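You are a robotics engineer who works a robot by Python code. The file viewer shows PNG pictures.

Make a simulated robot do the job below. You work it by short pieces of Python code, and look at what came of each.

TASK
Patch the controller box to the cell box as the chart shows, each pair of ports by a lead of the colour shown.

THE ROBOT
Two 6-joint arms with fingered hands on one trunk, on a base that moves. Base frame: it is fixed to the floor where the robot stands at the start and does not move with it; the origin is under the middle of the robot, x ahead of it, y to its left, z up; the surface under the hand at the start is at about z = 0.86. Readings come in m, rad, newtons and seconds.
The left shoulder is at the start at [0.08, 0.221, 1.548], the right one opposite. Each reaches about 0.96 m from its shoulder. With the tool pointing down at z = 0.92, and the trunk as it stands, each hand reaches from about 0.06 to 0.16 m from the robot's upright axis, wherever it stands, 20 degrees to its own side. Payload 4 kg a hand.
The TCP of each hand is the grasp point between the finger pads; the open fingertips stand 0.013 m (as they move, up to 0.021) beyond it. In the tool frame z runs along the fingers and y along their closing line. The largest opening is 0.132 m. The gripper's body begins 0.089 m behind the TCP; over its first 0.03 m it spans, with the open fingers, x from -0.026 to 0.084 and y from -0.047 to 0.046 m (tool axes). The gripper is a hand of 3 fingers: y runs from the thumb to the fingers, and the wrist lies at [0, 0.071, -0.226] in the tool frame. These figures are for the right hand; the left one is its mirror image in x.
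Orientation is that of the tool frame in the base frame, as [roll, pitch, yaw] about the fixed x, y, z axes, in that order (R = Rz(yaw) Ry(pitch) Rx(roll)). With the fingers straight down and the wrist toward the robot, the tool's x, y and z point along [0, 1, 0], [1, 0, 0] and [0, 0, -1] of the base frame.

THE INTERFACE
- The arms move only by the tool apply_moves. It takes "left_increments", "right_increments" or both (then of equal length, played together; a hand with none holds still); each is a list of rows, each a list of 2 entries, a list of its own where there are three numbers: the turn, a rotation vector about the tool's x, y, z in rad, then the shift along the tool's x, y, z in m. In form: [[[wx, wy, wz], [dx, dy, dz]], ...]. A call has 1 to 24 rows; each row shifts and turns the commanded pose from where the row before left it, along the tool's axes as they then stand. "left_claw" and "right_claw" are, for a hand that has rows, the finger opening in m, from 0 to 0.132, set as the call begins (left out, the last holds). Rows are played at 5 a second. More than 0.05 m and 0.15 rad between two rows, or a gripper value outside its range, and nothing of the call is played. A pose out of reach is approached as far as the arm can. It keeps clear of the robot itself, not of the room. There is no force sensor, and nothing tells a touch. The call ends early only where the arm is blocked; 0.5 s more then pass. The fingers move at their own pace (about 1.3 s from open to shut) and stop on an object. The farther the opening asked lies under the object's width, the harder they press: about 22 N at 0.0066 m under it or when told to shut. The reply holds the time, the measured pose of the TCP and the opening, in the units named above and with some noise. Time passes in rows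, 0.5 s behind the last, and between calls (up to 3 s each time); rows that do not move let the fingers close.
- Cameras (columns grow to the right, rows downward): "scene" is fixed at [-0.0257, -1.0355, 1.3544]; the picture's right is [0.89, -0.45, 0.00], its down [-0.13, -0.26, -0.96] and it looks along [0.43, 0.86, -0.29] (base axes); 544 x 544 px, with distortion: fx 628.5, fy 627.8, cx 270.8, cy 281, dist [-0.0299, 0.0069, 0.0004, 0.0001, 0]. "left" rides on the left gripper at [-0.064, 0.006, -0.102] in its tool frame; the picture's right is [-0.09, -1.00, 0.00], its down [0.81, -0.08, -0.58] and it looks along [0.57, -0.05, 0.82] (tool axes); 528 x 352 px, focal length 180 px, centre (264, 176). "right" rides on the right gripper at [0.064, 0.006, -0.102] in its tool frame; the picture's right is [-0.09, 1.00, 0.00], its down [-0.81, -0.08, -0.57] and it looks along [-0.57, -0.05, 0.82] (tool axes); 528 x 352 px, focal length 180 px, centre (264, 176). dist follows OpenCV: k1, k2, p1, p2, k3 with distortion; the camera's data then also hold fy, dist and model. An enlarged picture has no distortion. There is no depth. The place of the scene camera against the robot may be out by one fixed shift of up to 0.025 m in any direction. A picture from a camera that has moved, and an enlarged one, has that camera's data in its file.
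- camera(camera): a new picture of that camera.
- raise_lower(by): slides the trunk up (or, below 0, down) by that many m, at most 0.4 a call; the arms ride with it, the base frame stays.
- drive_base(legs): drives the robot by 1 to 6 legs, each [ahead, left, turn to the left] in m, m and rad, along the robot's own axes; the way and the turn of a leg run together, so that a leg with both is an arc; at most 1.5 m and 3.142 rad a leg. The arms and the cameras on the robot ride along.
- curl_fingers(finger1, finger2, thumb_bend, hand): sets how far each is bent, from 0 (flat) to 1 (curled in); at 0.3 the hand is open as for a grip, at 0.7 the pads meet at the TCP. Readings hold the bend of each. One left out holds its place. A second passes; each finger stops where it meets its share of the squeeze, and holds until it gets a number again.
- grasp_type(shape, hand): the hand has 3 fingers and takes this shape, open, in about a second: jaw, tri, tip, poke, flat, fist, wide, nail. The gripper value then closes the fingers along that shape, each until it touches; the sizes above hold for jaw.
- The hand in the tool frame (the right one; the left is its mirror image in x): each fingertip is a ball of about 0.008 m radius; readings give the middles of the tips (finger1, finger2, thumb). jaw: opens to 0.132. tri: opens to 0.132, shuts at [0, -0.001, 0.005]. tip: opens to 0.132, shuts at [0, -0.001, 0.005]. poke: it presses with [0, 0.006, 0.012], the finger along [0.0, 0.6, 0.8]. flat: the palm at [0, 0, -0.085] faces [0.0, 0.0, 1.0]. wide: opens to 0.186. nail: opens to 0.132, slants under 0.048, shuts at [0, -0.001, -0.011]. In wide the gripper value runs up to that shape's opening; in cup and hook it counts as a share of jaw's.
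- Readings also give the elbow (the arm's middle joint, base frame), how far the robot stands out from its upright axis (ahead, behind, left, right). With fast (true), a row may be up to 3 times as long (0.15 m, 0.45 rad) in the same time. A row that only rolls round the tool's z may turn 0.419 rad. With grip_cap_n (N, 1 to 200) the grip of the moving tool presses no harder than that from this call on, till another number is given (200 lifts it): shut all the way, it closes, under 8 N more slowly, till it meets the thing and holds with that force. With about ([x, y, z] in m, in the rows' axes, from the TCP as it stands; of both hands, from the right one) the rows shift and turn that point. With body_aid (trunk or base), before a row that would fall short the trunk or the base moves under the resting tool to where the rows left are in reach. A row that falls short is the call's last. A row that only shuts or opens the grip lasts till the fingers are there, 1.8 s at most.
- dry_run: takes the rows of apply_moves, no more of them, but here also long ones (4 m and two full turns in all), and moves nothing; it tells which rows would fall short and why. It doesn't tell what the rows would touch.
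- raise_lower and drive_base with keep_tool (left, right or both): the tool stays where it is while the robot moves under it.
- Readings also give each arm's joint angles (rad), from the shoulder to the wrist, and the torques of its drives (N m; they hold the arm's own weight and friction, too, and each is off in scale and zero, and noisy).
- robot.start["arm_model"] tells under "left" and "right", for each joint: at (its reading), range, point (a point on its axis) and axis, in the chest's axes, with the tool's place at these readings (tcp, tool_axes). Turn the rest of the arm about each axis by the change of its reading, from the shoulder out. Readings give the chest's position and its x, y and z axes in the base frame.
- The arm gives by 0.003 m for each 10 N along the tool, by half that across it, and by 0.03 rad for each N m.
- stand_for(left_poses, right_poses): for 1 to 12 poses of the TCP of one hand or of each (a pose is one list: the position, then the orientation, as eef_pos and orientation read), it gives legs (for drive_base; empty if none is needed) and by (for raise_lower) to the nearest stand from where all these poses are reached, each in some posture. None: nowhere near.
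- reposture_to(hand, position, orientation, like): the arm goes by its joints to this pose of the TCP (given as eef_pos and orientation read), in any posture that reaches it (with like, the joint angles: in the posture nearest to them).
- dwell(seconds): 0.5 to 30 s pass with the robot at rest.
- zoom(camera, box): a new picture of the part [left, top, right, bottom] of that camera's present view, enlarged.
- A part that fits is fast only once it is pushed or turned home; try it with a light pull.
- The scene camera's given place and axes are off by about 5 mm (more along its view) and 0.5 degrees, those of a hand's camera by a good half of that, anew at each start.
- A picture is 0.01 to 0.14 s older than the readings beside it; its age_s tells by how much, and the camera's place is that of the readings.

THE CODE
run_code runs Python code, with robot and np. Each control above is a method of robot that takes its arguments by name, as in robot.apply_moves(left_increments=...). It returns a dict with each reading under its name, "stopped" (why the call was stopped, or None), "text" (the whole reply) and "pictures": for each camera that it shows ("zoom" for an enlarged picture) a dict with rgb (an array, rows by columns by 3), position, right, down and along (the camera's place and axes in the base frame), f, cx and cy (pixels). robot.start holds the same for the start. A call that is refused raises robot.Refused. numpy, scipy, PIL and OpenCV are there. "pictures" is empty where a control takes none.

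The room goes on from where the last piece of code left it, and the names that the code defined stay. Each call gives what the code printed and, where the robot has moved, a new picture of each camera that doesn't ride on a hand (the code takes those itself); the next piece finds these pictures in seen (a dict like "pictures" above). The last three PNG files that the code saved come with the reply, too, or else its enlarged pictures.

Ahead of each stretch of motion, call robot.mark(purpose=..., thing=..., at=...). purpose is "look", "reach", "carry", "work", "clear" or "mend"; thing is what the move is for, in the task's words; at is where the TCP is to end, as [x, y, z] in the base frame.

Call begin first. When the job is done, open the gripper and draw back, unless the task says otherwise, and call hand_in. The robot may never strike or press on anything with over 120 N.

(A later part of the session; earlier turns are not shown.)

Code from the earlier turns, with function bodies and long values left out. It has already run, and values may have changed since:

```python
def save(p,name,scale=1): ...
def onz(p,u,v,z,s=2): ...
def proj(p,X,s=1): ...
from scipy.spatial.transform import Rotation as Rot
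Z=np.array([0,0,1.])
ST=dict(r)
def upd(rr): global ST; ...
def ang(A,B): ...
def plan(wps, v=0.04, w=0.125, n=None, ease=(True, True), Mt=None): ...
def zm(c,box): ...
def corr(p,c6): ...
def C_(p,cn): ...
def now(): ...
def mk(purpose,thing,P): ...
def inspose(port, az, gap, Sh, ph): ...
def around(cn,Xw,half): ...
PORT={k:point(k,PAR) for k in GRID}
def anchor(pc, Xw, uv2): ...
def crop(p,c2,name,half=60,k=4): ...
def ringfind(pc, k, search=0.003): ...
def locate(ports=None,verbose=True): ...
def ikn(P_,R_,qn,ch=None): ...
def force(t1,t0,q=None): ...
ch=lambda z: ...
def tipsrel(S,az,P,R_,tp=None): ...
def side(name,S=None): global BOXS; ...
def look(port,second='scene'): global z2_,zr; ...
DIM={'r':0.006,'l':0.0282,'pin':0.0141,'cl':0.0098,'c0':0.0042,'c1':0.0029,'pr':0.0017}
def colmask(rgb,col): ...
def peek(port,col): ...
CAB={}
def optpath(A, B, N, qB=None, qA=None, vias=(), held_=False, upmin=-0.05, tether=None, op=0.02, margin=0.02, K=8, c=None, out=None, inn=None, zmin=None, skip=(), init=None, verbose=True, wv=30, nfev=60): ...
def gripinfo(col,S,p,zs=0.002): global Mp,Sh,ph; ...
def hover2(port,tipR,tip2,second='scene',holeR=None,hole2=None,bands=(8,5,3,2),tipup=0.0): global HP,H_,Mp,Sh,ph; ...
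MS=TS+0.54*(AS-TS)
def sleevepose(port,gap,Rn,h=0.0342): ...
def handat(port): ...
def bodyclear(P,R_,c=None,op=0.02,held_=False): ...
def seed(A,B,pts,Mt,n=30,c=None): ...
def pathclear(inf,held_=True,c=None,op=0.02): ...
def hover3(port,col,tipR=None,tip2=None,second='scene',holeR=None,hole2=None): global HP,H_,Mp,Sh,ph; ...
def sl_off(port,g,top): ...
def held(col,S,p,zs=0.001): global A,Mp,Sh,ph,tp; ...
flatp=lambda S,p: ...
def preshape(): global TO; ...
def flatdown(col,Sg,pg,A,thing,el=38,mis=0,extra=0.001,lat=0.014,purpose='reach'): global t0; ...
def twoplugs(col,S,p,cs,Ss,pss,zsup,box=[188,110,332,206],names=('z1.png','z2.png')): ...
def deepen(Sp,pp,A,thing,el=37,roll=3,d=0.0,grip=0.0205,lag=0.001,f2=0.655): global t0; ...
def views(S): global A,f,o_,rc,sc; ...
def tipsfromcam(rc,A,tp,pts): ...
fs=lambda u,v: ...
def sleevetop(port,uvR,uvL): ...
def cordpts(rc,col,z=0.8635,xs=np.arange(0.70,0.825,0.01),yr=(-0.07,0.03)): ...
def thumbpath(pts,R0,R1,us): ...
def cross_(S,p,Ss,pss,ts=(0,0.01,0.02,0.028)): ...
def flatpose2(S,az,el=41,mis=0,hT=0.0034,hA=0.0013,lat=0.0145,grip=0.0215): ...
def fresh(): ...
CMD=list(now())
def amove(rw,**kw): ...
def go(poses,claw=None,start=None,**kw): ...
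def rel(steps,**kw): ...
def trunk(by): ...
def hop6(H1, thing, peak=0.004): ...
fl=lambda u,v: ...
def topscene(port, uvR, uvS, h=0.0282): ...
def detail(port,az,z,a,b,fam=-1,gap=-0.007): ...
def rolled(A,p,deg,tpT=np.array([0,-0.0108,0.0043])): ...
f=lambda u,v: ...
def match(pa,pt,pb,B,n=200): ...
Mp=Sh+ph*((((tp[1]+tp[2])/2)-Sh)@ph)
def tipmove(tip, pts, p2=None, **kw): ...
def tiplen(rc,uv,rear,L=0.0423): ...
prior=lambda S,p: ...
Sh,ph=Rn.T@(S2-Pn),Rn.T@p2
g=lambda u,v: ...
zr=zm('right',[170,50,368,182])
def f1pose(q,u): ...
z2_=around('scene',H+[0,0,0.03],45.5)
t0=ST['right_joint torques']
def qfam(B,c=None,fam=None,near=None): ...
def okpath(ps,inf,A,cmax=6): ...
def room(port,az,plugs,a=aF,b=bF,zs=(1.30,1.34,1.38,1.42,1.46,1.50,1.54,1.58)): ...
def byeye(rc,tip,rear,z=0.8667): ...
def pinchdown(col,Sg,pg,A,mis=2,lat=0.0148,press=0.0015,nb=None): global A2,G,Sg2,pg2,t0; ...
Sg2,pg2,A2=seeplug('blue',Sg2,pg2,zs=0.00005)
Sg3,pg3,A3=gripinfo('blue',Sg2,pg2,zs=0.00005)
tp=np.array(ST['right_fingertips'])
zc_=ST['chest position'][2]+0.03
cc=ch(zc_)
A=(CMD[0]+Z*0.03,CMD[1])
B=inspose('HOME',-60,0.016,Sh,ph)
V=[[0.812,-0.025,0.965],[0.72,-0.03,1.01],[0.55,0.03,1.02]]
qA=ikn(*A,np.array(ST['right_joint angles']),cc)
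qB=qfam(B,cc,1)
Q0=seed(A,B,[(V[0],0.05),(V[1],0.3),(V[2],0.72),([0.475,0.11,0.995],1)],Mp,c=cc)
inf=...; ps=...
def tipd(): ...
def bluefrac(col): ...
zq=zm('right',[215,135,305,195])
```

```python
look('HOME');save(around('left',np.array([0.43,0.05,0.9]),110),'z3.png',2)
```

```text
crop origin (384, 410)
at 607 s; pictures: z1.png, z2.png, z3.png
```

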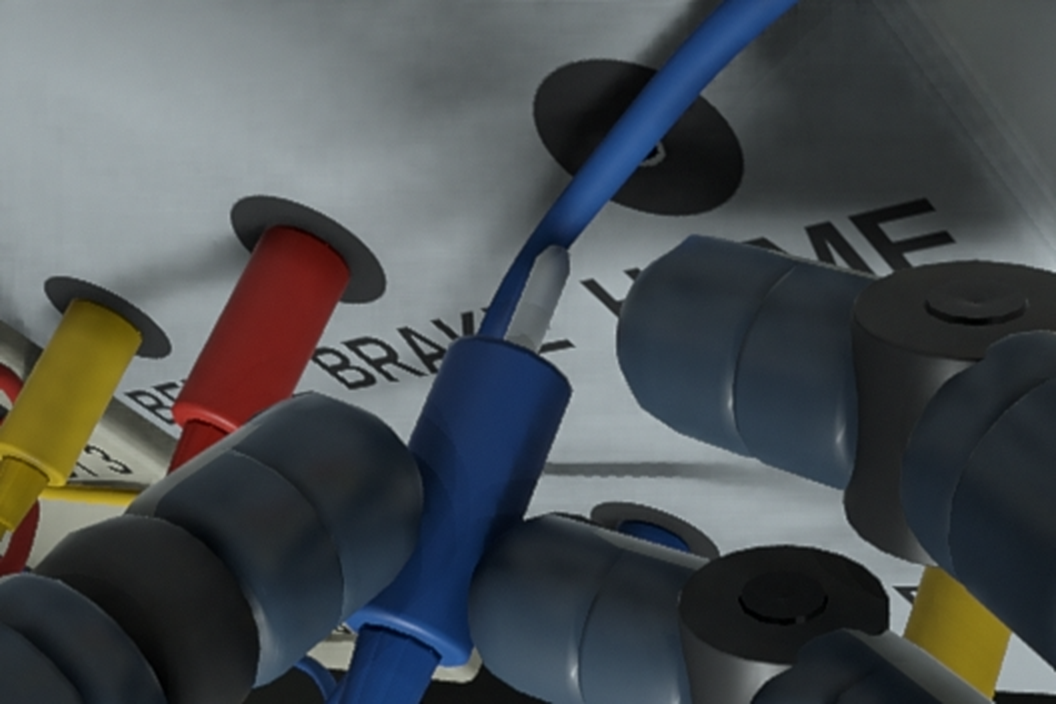

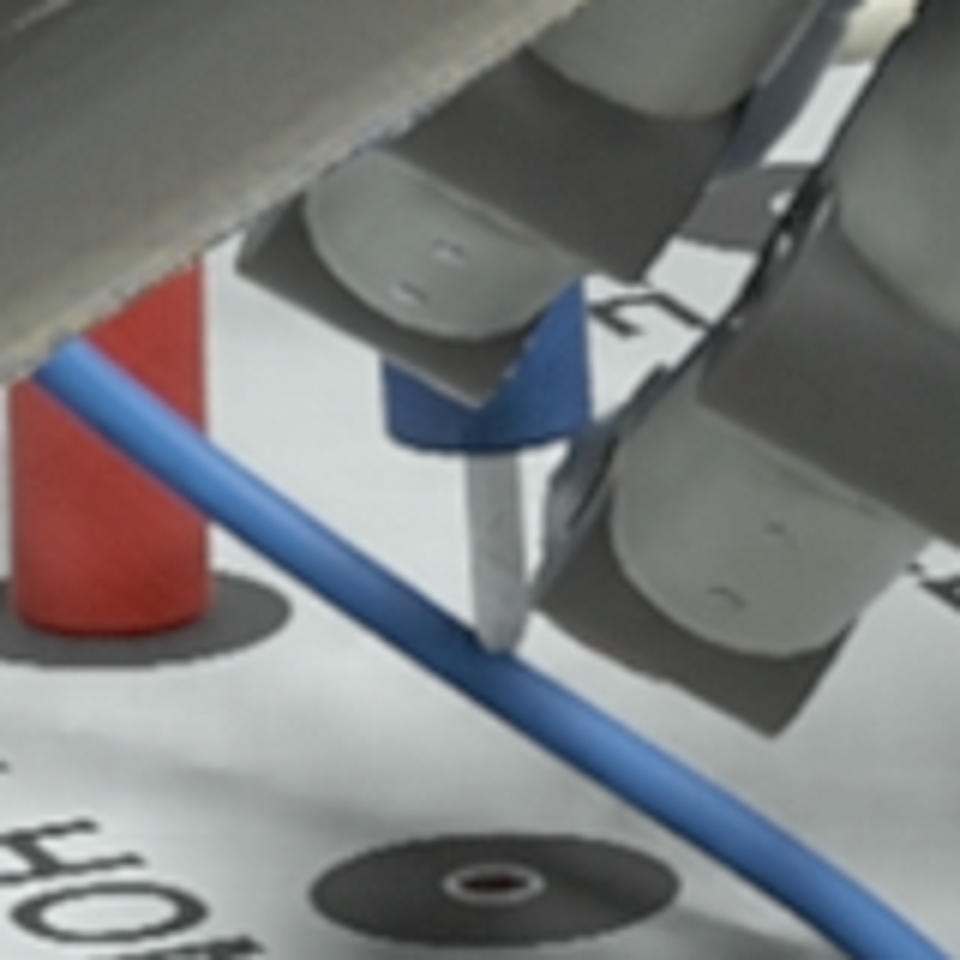

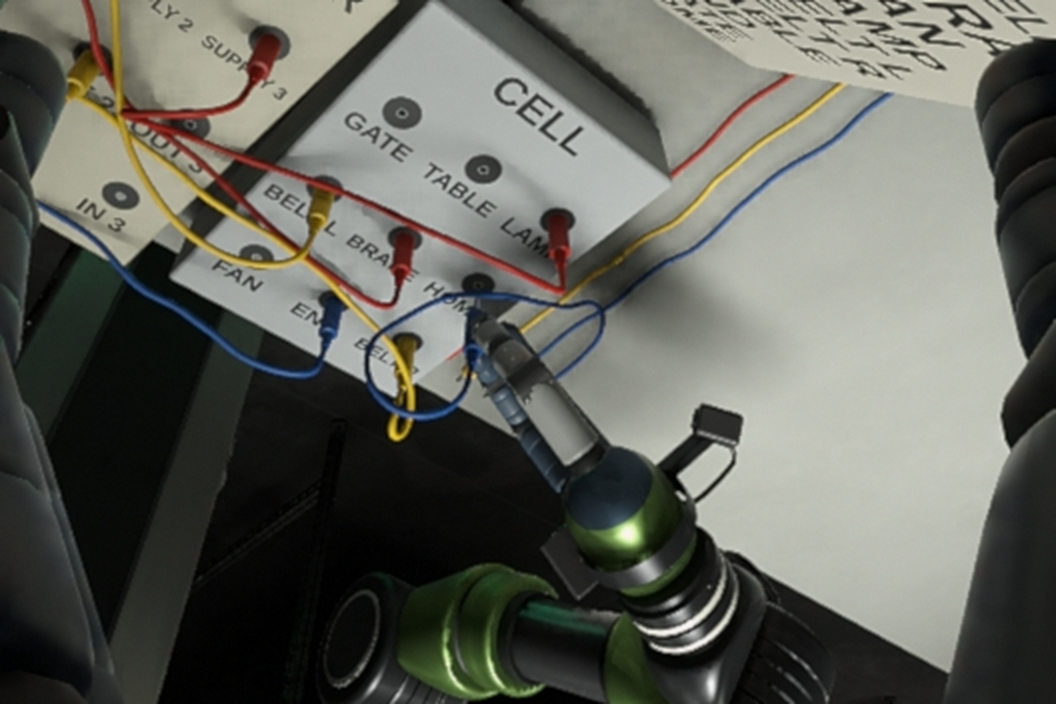

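```python
H=PORT['HOME'];f=lambda u,v:(384+u/3,410+v/3)
tip,p2=hover2('HOME',(558,246),f(499,655))
c6,zw=locate(verbose=False);r0=corr(C_(zr,'right'),c6);rc=anchor(r0,H,ringfind(r0,'HOME',0.004)[0]);s0=C_(z2_,'scene');sc=anchor(s0,H,ringfind(s0,'HOME',0.004)[0])
So=[f(*q) for q in[(50,355),(250,510),(500,685),(700,820),(900,955),(1100,1090)]]
for pt in[(760,0),(690,80),(620,160),(560,230),(515,290),(490,335)]: print(pt,match(rc,pt,sc,So))
print(np.round((HP[0]+np.array(ST['right_fingertips'])@HP[1].T-H)*1e3).tolist())
for az in(-60,-45,-35,-25): B=inspose('HOME',az,0.002,Sh,ph);print(az,bodyclear(*B,held_=True))
```

```text
ports ['BRAKE', 'HOME', 'GATE', 'LAMP'] [ 0.0014 -0.0009 -0.0011 -0.0011  0.0025 -0.0005] res 1.6
tip by eye [ 1.7692  2.6601 13.5597] 0.1
tip [ 1.8399  2.2647 13.6911] p [ 0.0377 -0.0009 -0.9993] fit 0.27 [[37, 9, 34], [16, 0, 29]] d,grip,angle [ 4.5 22.  42. ] finger 1 over shoulder -7.4
(760, 0) ([12.0, -25.8, 3.5], np.float64(0.08), [669.0, 718.0])
(690, 80) ([9.0, -17.0, 6.0], np.float64(0.05), [633.0, 694.0])
(620, 160) ([5.4, -6.7, 8.8], np.float64(0.02), [590.0, 665.0])
(560, 230) ([1.9, 3.3, 11.6], np.float64(0.02), [550.0, 638.0])
(515, 290) ([-1.6, 11.9, 14.5], np.float64(0.07), [513.0, 612.0])
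(490, 335) ([-4.7, 17.9, 17.1], np.float64(0.07), [483.0, 591.0])
[[2.0, -24.0, 29.0], [-7.0, -6.0, 49.0], [14.0, 4.0, 51.0]]
-60 ([0.05, 0.1, 0.0, 1.88, 1.2, -1.53, 2.63], 0.38, {'cell': 2, 'plugs': 21, 'cables': 34})
-45 ([0.02, 0.23, 0.0, 1.71, 1.29, -1.72, 2.52], 0.29, {'cell': 2, 'plugs': 17, 'cables': 31})
-35 ([-0.01, 0.32, 0.0, 1.59, 1.32, -1.84, 2.45], 0.16, {'cell': 1, 'plugs': 15, 'cables': 27})
-25 ([-0.05, 0.4, 0.0, 1.47, 1.34, -1.96, 2.38], 0.05, {'cell': 1, 'plugs': 15, 'cables': 25})
at 607 s; pictures: z1.png, z2.png
```

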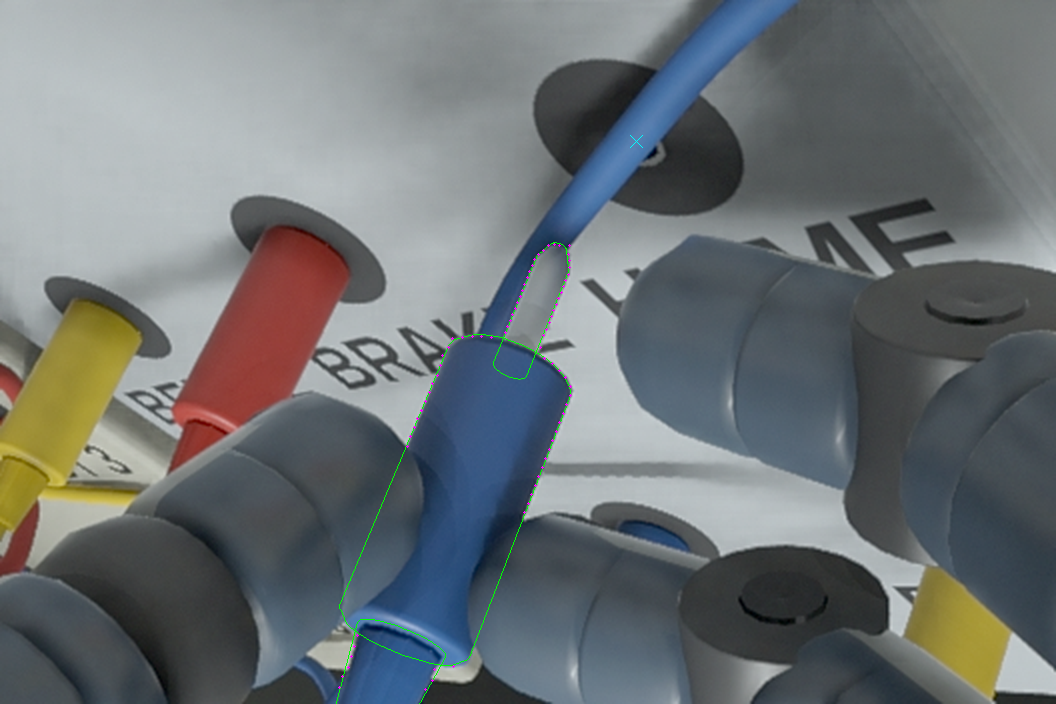

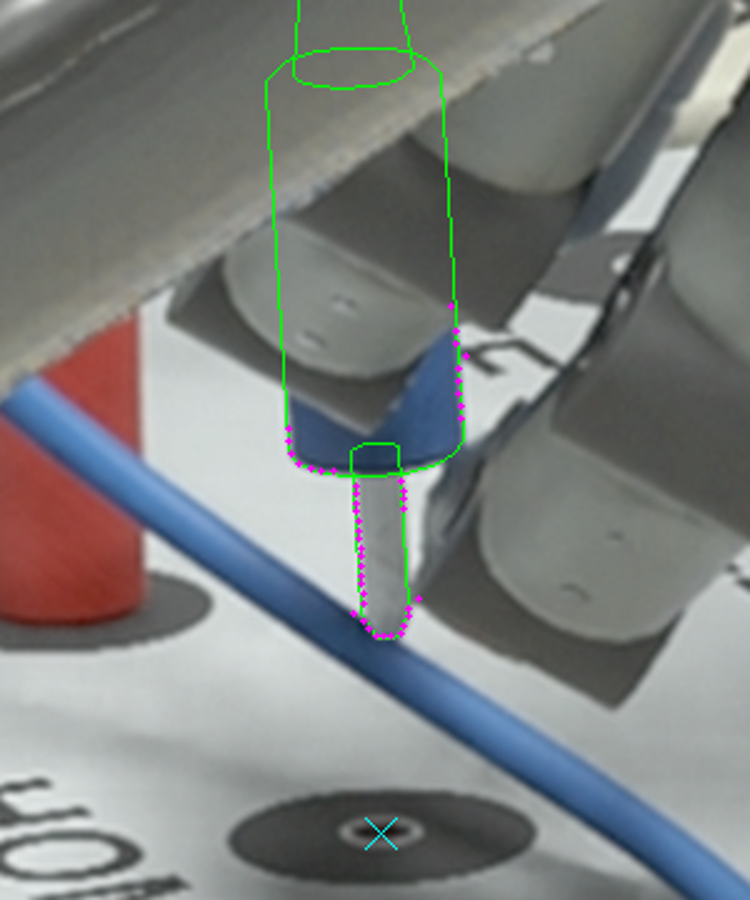

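```python
mk('work','plug into HOME',CMD[0]+[-0.002,-0.002,-0.011])
tip1=tipmove(tip,np.array([[-2.5,1,14],[-2.5,0,7.5],[4,2,2.8],[12,4.5,2.2],[4,1.5,2.3],[0,0,2.3]])/1e3,p2);print(tipd())
```

```text
t 608.6 err [ 1.1 -1.  -1. ] to CMD [ 1.1 -1.  -1. ] [-0.002 -0.006 -0.002] cz 1.3586
[[0.0117, 0.0217, 0.0051], [-0.012, 0.0058, 0.0028], [-0.0003, -0.0135, 0.004]]
22.601327394646535
at 609 s; pictures: scene
```

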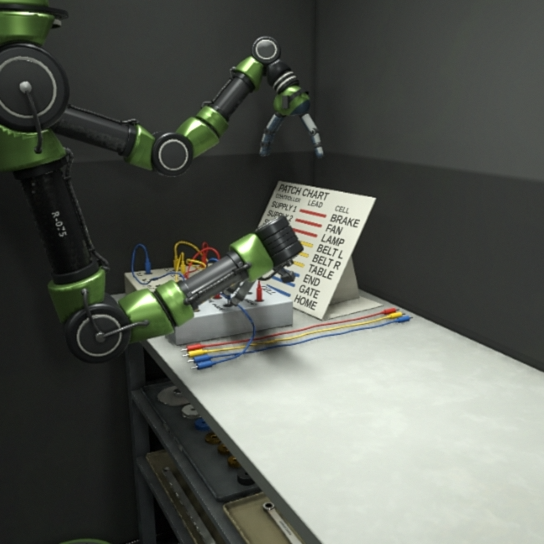

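```python
look('HOME')
```

```text
crop origin (384, 410)
at 609 s; pictures: z1.png, z2.png
```

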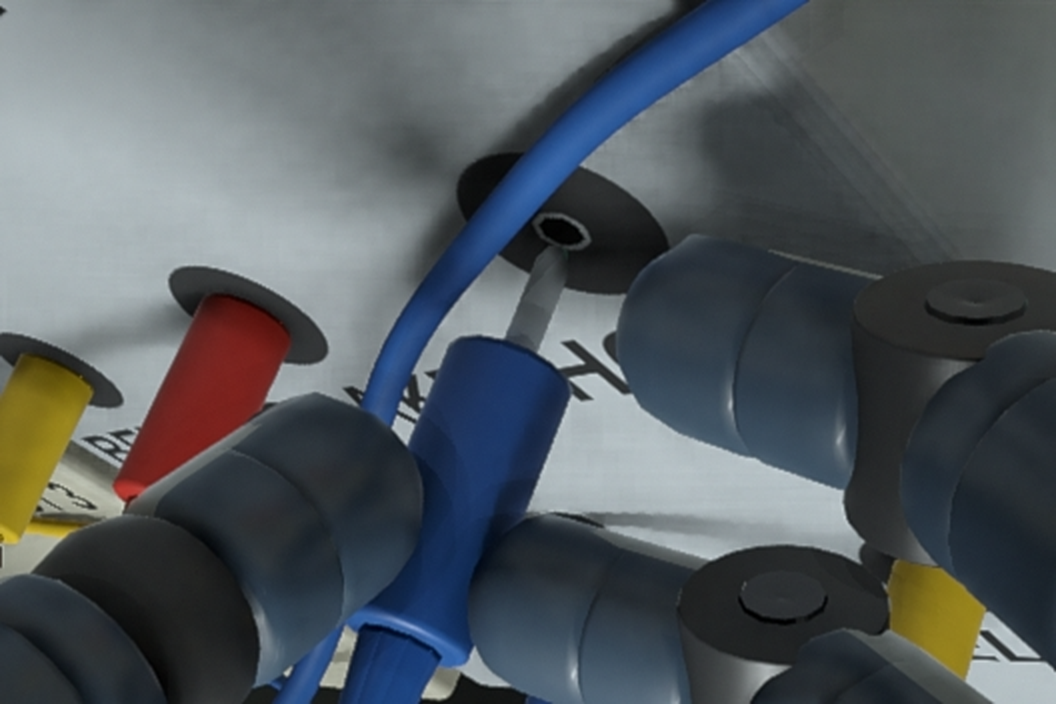

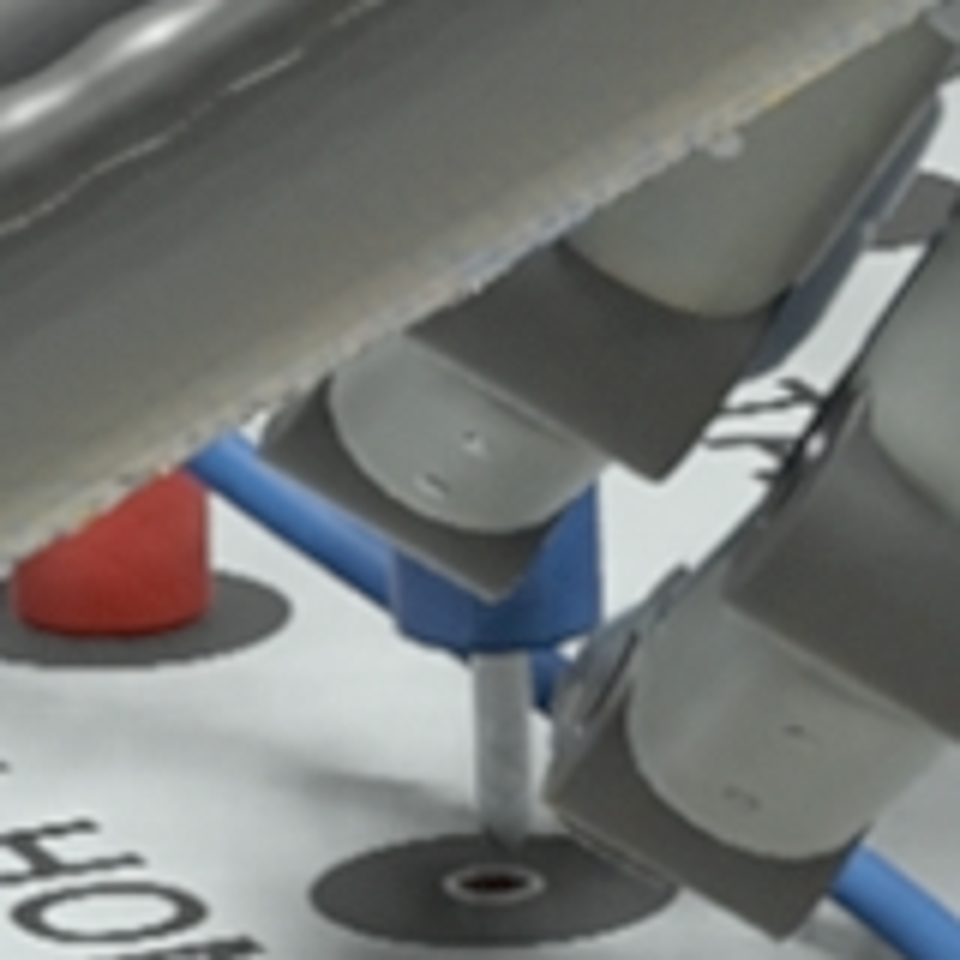

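```python
tip,p2=hover2('HOME',(557,246),f(506,850))
rc=anchor(corr(C_(zr,'right'),locate(verbose=False)[0]),H,(561,230))
def enter2(tip,p2,depth=0.0075):
    global t0
    tt=Sh+ph*DIM['pin'];P,R_=CMD;T0=P+R_@tt;rv=np.cross(p2,-Z);ps=[];t0=ST['right_joint torques'];z0=min(tip[2],0.0025)
    L=[((0,0,z0-0.0003),1)] if tip[2]<0.005 else [((tip[0]*0.3,tip[1]*0.3,tip[2]*0.55),0.7),((0,0,0.003),1)]
    zz=L[-1][0][2]
    while zz>-depth+0.0003: zz=max(zz-(0.002 if zz>-0.001 else 0.003),-depth);L.append(((0,0,zz),1))
    for q,u in L:
        R1=Rot.from_rotvec(rv*u).as_matrix()@R_;ps.append((T0+np.array(q)-tip-R1@tt,R1))
    go(ps);print(ST['right_fingertips'],force(ST['right_joint torques'],t0))
if np.linalg.norm(tip[:2])<0.003 and 0.001<tip[2]<0.005: enter2(tip,p2,0.0078)
```

```text
ports ['BRAKE', 'GATE', 'LAMP'] [ 0.     -0.0009  0.      0.0005  0.0009  0.0001] res 0.5
tip by eye [ 0.4508 -1.2425  2.7836] 0.1
tip [ 0.4623 -1.6176  2.7122] p [ 0.0141 -0.0139 -0.9998] fit 0.26 [[36, 9, 35], [18, 1, 29]] d,grip,angle [ 4.7 21.8 42.8] finger 1 over shoulder -7.8
t 610.0 err [-0.5 -2.2  2. ] to CMD [-0.5 -2.2  2. ] [ 0.004 -0.006  0.   ] cz 1.3587
[[0.0117, 0.0217, 0.0051], [-0.012, 0.0058, 0.0028], [-0.0003, -0.0135, 0.004]] [ 0.7851  1.8858 -5.6053]
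at 610 s; pictures: scene, z1.png, z2.png
```

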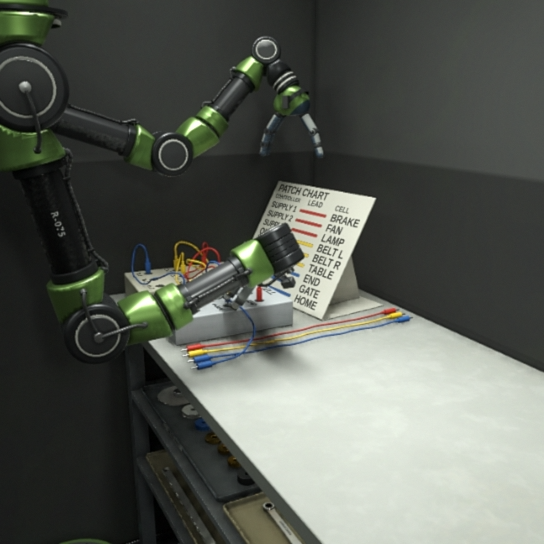

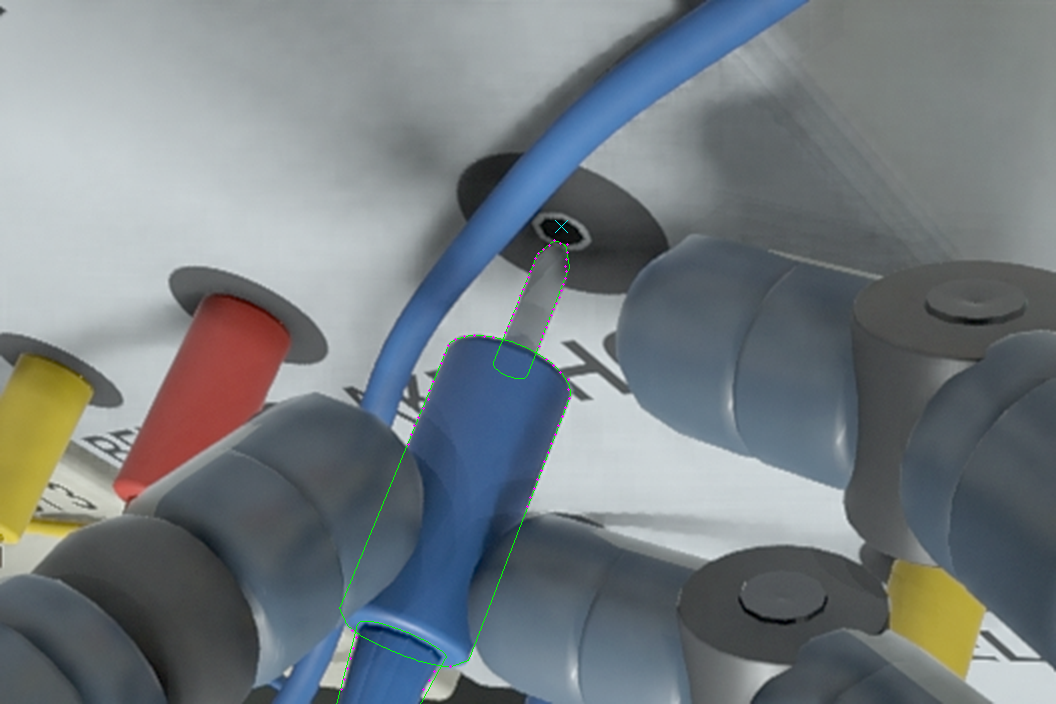

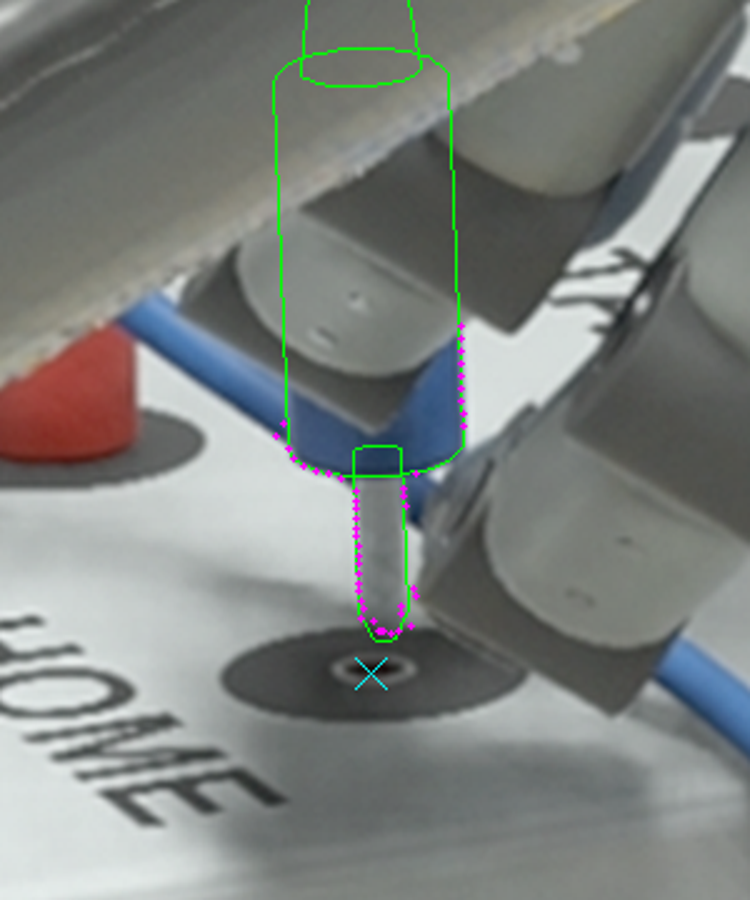

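```python
g=peek('HOME','blue');lz=around('left',H+[0,0,0.02],44);save(lz,'z3.png',2)
```

```text
gap by scene [8.9, 2.3, 9.1] ring 0.58
at 610 s; pictures: z1.png, z2.png, z3.png
```

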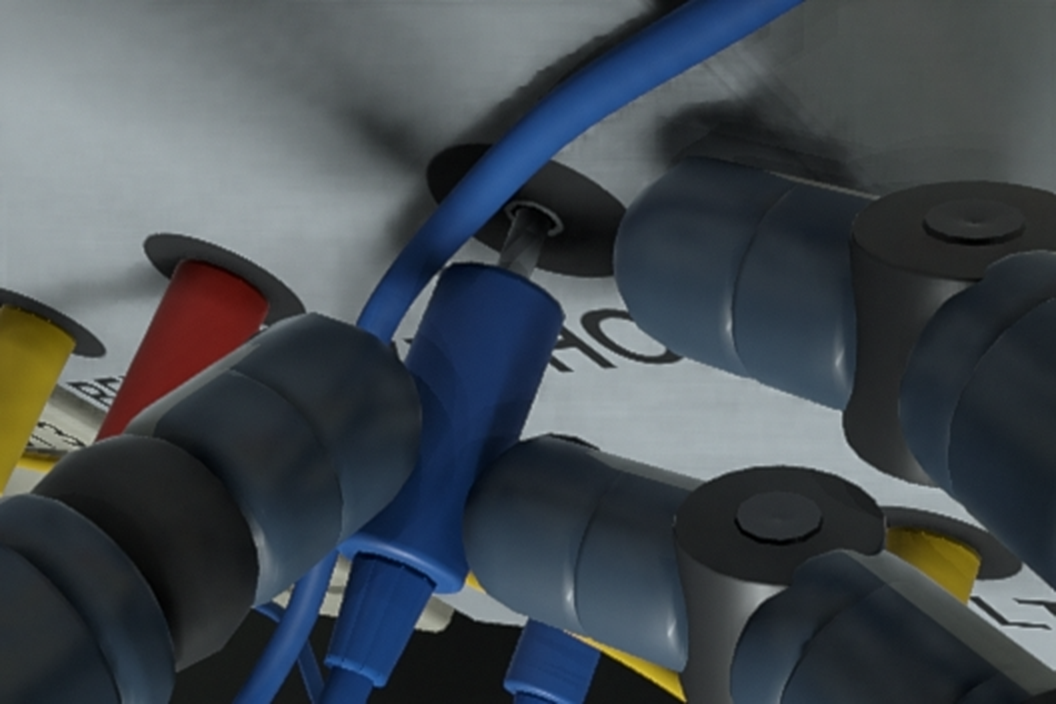

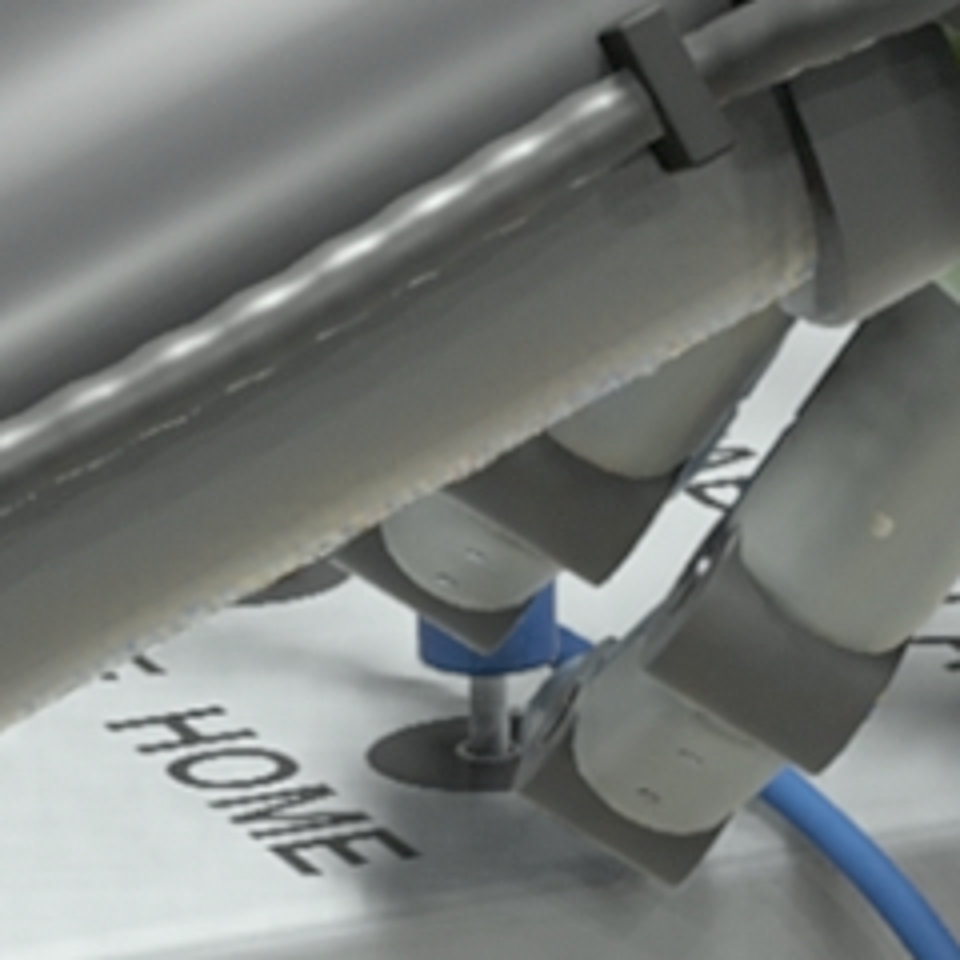

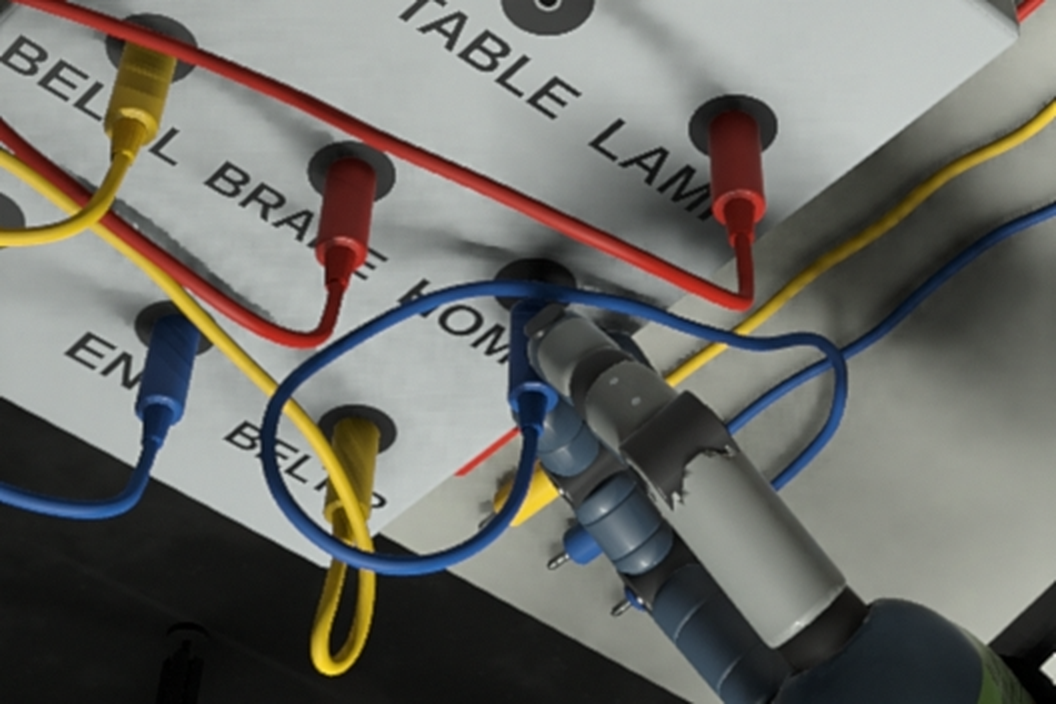

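```python
def tosleeve2(port,gap,top=(0,0,0),n=3):
    Pn,Rn=handat(port);Bs=sleevepose(port,gap,Rn);Bs=(Bs[0]+np.array(top),Bs[1]);print('shift',(Bs[0]+Bs[1]@MS-Pn-Rn@MS)*1e3,'turn %.1f'%np.degrees(ang(Rn,Bs[1])))
    load=max(0,(now()[0]-CMD[0])[2]-0.0005)
    Bc=(CMD[0]+Bs[0]-Pn+Z*load,Bs[1]@Rn.T@CMD[1]);mk('work','plug into '+port,Bc[0])
    A0=(CMD[0]+Z*load*0.7,CMD[1]);go([A0]+plan([A0,Bc],Mt=MS,n=n),claw=0.024,grip_cap_n=200)
tosleeve2('HOME',0.0118,top=(0,0.001,0))
```

```text
shift [ 0.6082 10.4278 16.993 ] turn 1.4
t 611.6 err [ 0.3 -1.3 -0.6] to CMD [ 0.3 -1.3 -0.6] [ 0.002 -0.002 -0.003] cz 1.3586
at 612 s; pictures: scene, 2592_zoom.png, 2593_zoom.png, 2594_zoom.png
```

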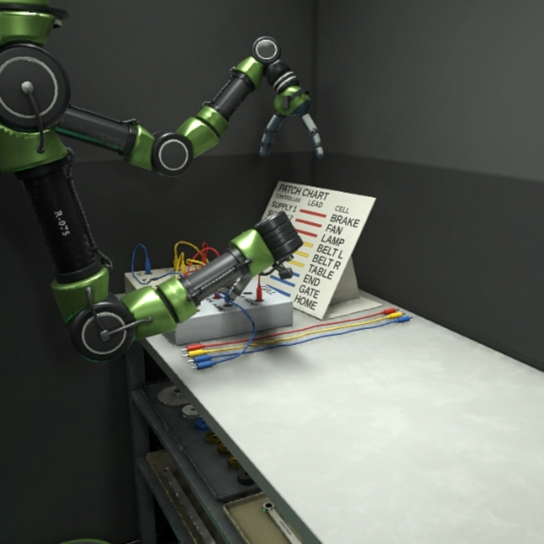

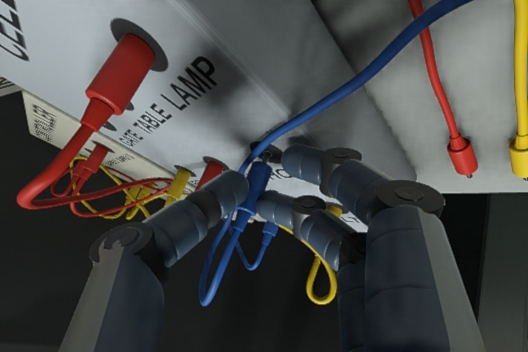

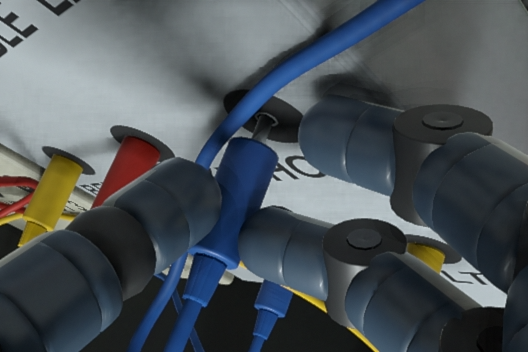

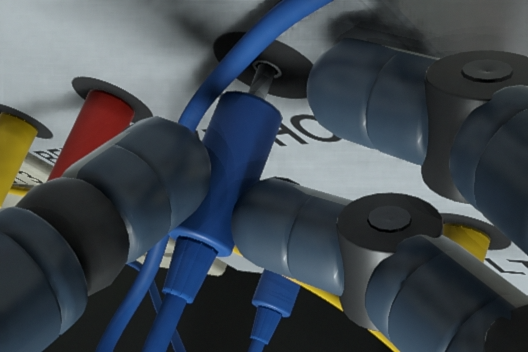

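```python
g=peek('HOME','blue');lz=around('left',H+[0,0,0.02],44);ol=crop(lz,proj(C_(lz,'left'),H+[0,0,0.02],2),'z3.png',160,3);dv,u,n=sl_off('HOME',0.012,np.zeros(3))
```

```text
gap by scene [8.9, 9.0, 9.3] ring 0.96
to go: along 0.5 across -2.7 up 0.7
at 612 s; pictures: z1.png, z2.png, z3.png
```

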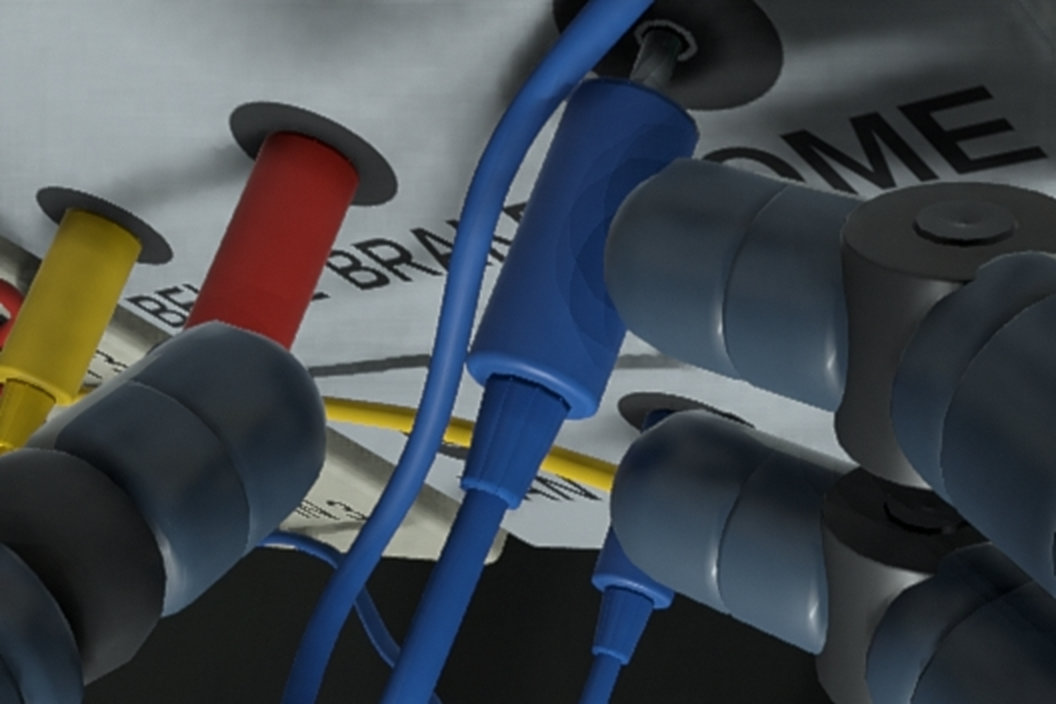

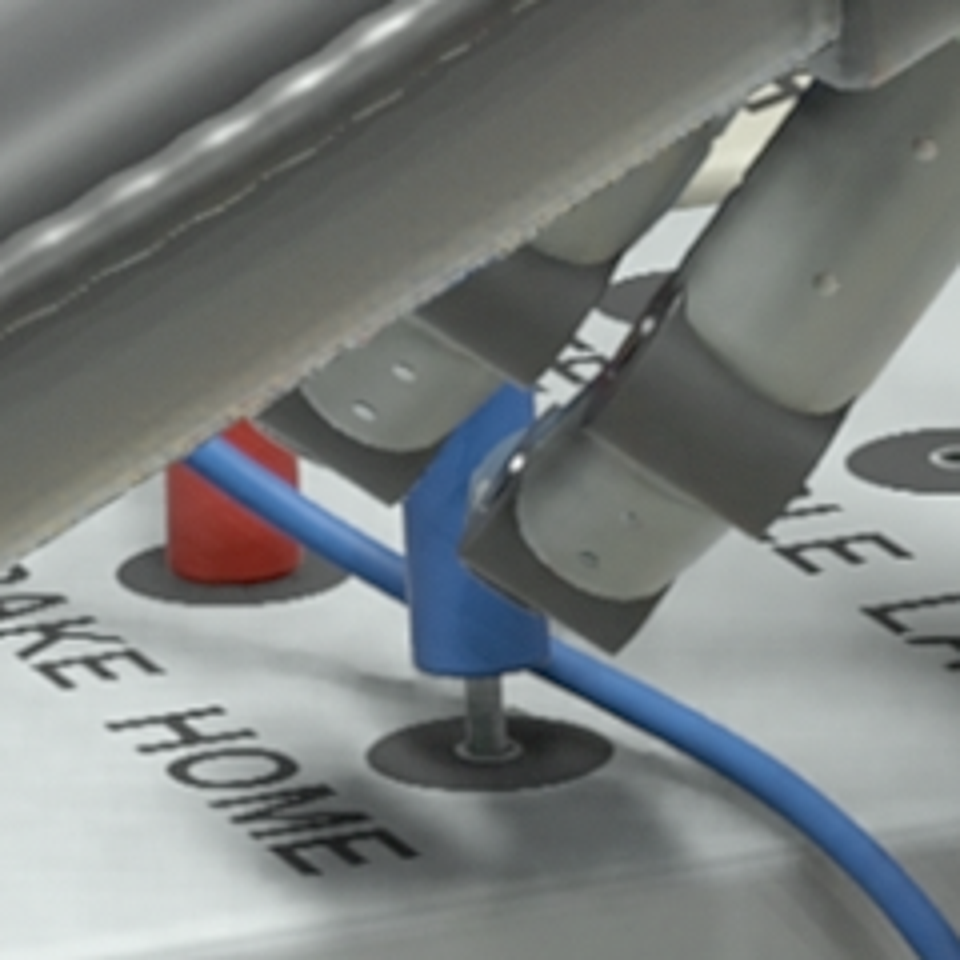

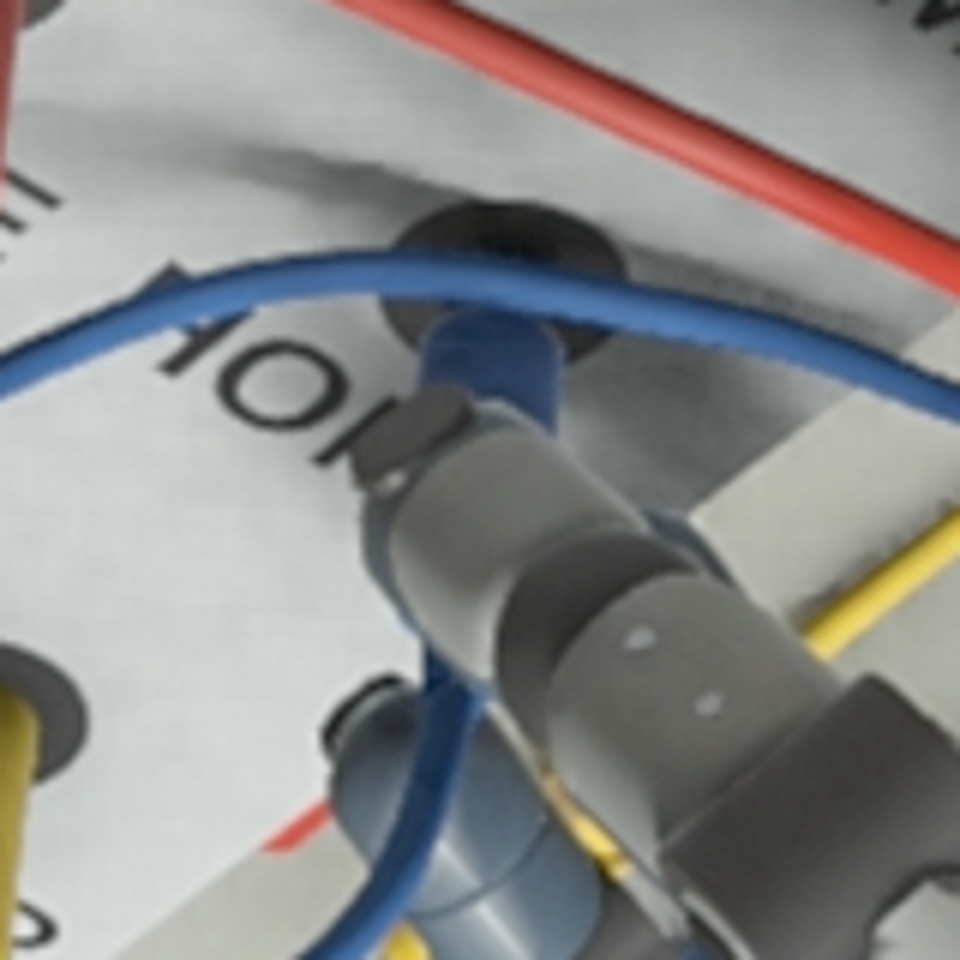

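```python
def topof(port,uv,gap):
    H=PORT[port];c6,zw=locate(verbose=False);z_=zm('right',[200,110,332,198]);r0=corr(C_(z_,'right'),c6);z1=zm('right',[200,90,332,178]);r1=corr(C_(z1,'right'),c6);f_=ringfind(r1,port,0.003)
    r0['position']=r0['position']+anchor(r1,H,f_[0])['position']-r1['position'];X=onz(r0,*uv,H[2]+gap+0.0282)-H;print('top',X*1e3,'ring %.2f'%f_[1]);return X*[1,1,0]
top=topof('HOME',(533,381),0.009)
dv,u,n=sl_off('HOME',0.012,top)
```

```text
top [ 2.2307 -1.45   37.2   ] ring 0.75
to go: along -1.0 across -5.0 up 0.7
at 612 s; pictures: 2608_zoom.png, 2609_zoom.png, 2610_zoom.png
```

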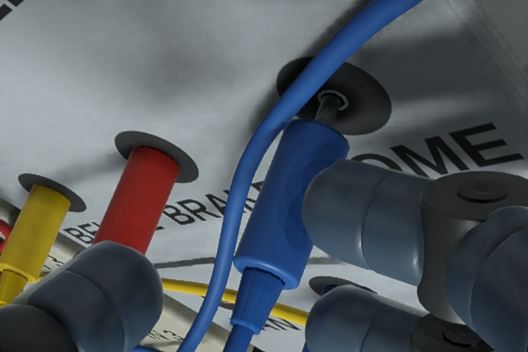

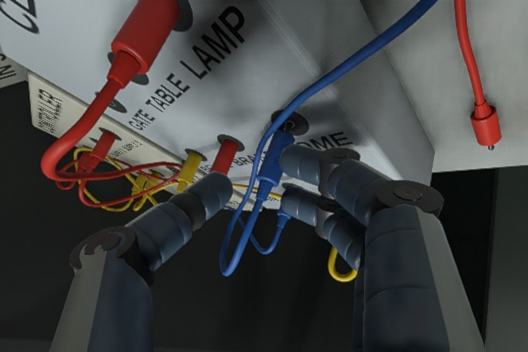

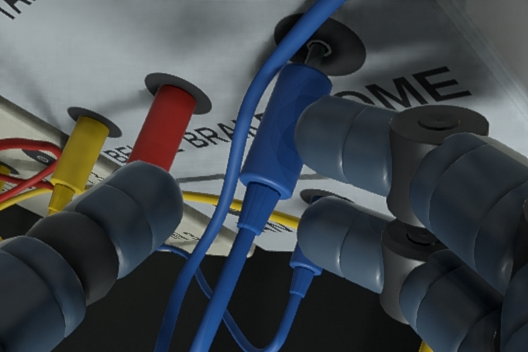

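```python
def neckclose():
    global t0
    t0=ST['right_joint torques'];r=upd(robot.curl_fingers(finger1=0.625,finger2=0.705,thumb_bend=0.745,hand='right'));tp=np.array(r['right_fingertips']);print(tp.tolist(),'%.1f'%tipd())
neckclose();save(zm('right',[200,110,332,198]),'z3.png',1)
if 15<tipd()<22: rel([[0,-0.0004,-0.002],[0,-0.0008,-0.004],[0,-0.0006,-0.004],[0,0,-0.004],[0,0,-0.003]]);print(force(ST['right_joint torques'],t0))
```

```text
[[0.0116, 0.021, 0.0047], [-0.0127, 0.0103, 0.0069], [0.0, -0.0032, 0.0026]] 19.0
t 614.7 None moved [  1.6151   0.0651 -12.6013] asked [  0.   -1.8 -17. ] to CMD [1.1 0.4 4.4] [[0.0116, 0.021, 0.0047], [-0.012, 0.0053, 0.0027], [0.0006, -0.0074, 0.0029]] [0.62, 0.72, 0.71]
[  0.3325  -4.3338 -11.719 ]
at 615 s; pictures: scene, z3.png
```

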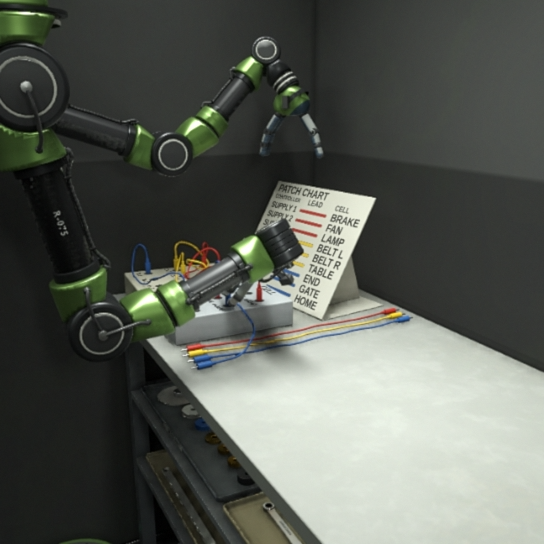

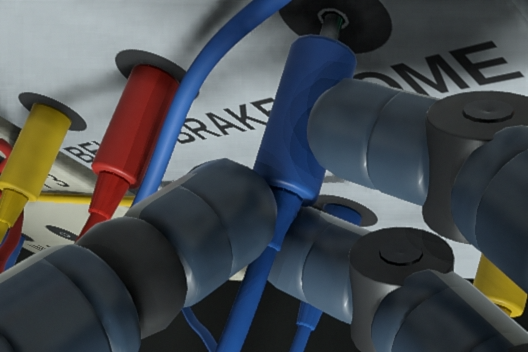

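```python
g=peek('HOME','blue')
```

```text
gap by scene [1.8, 1.6, 1.4] ring 0.67
at 615 s; pictures: z1.png, z2.png
```

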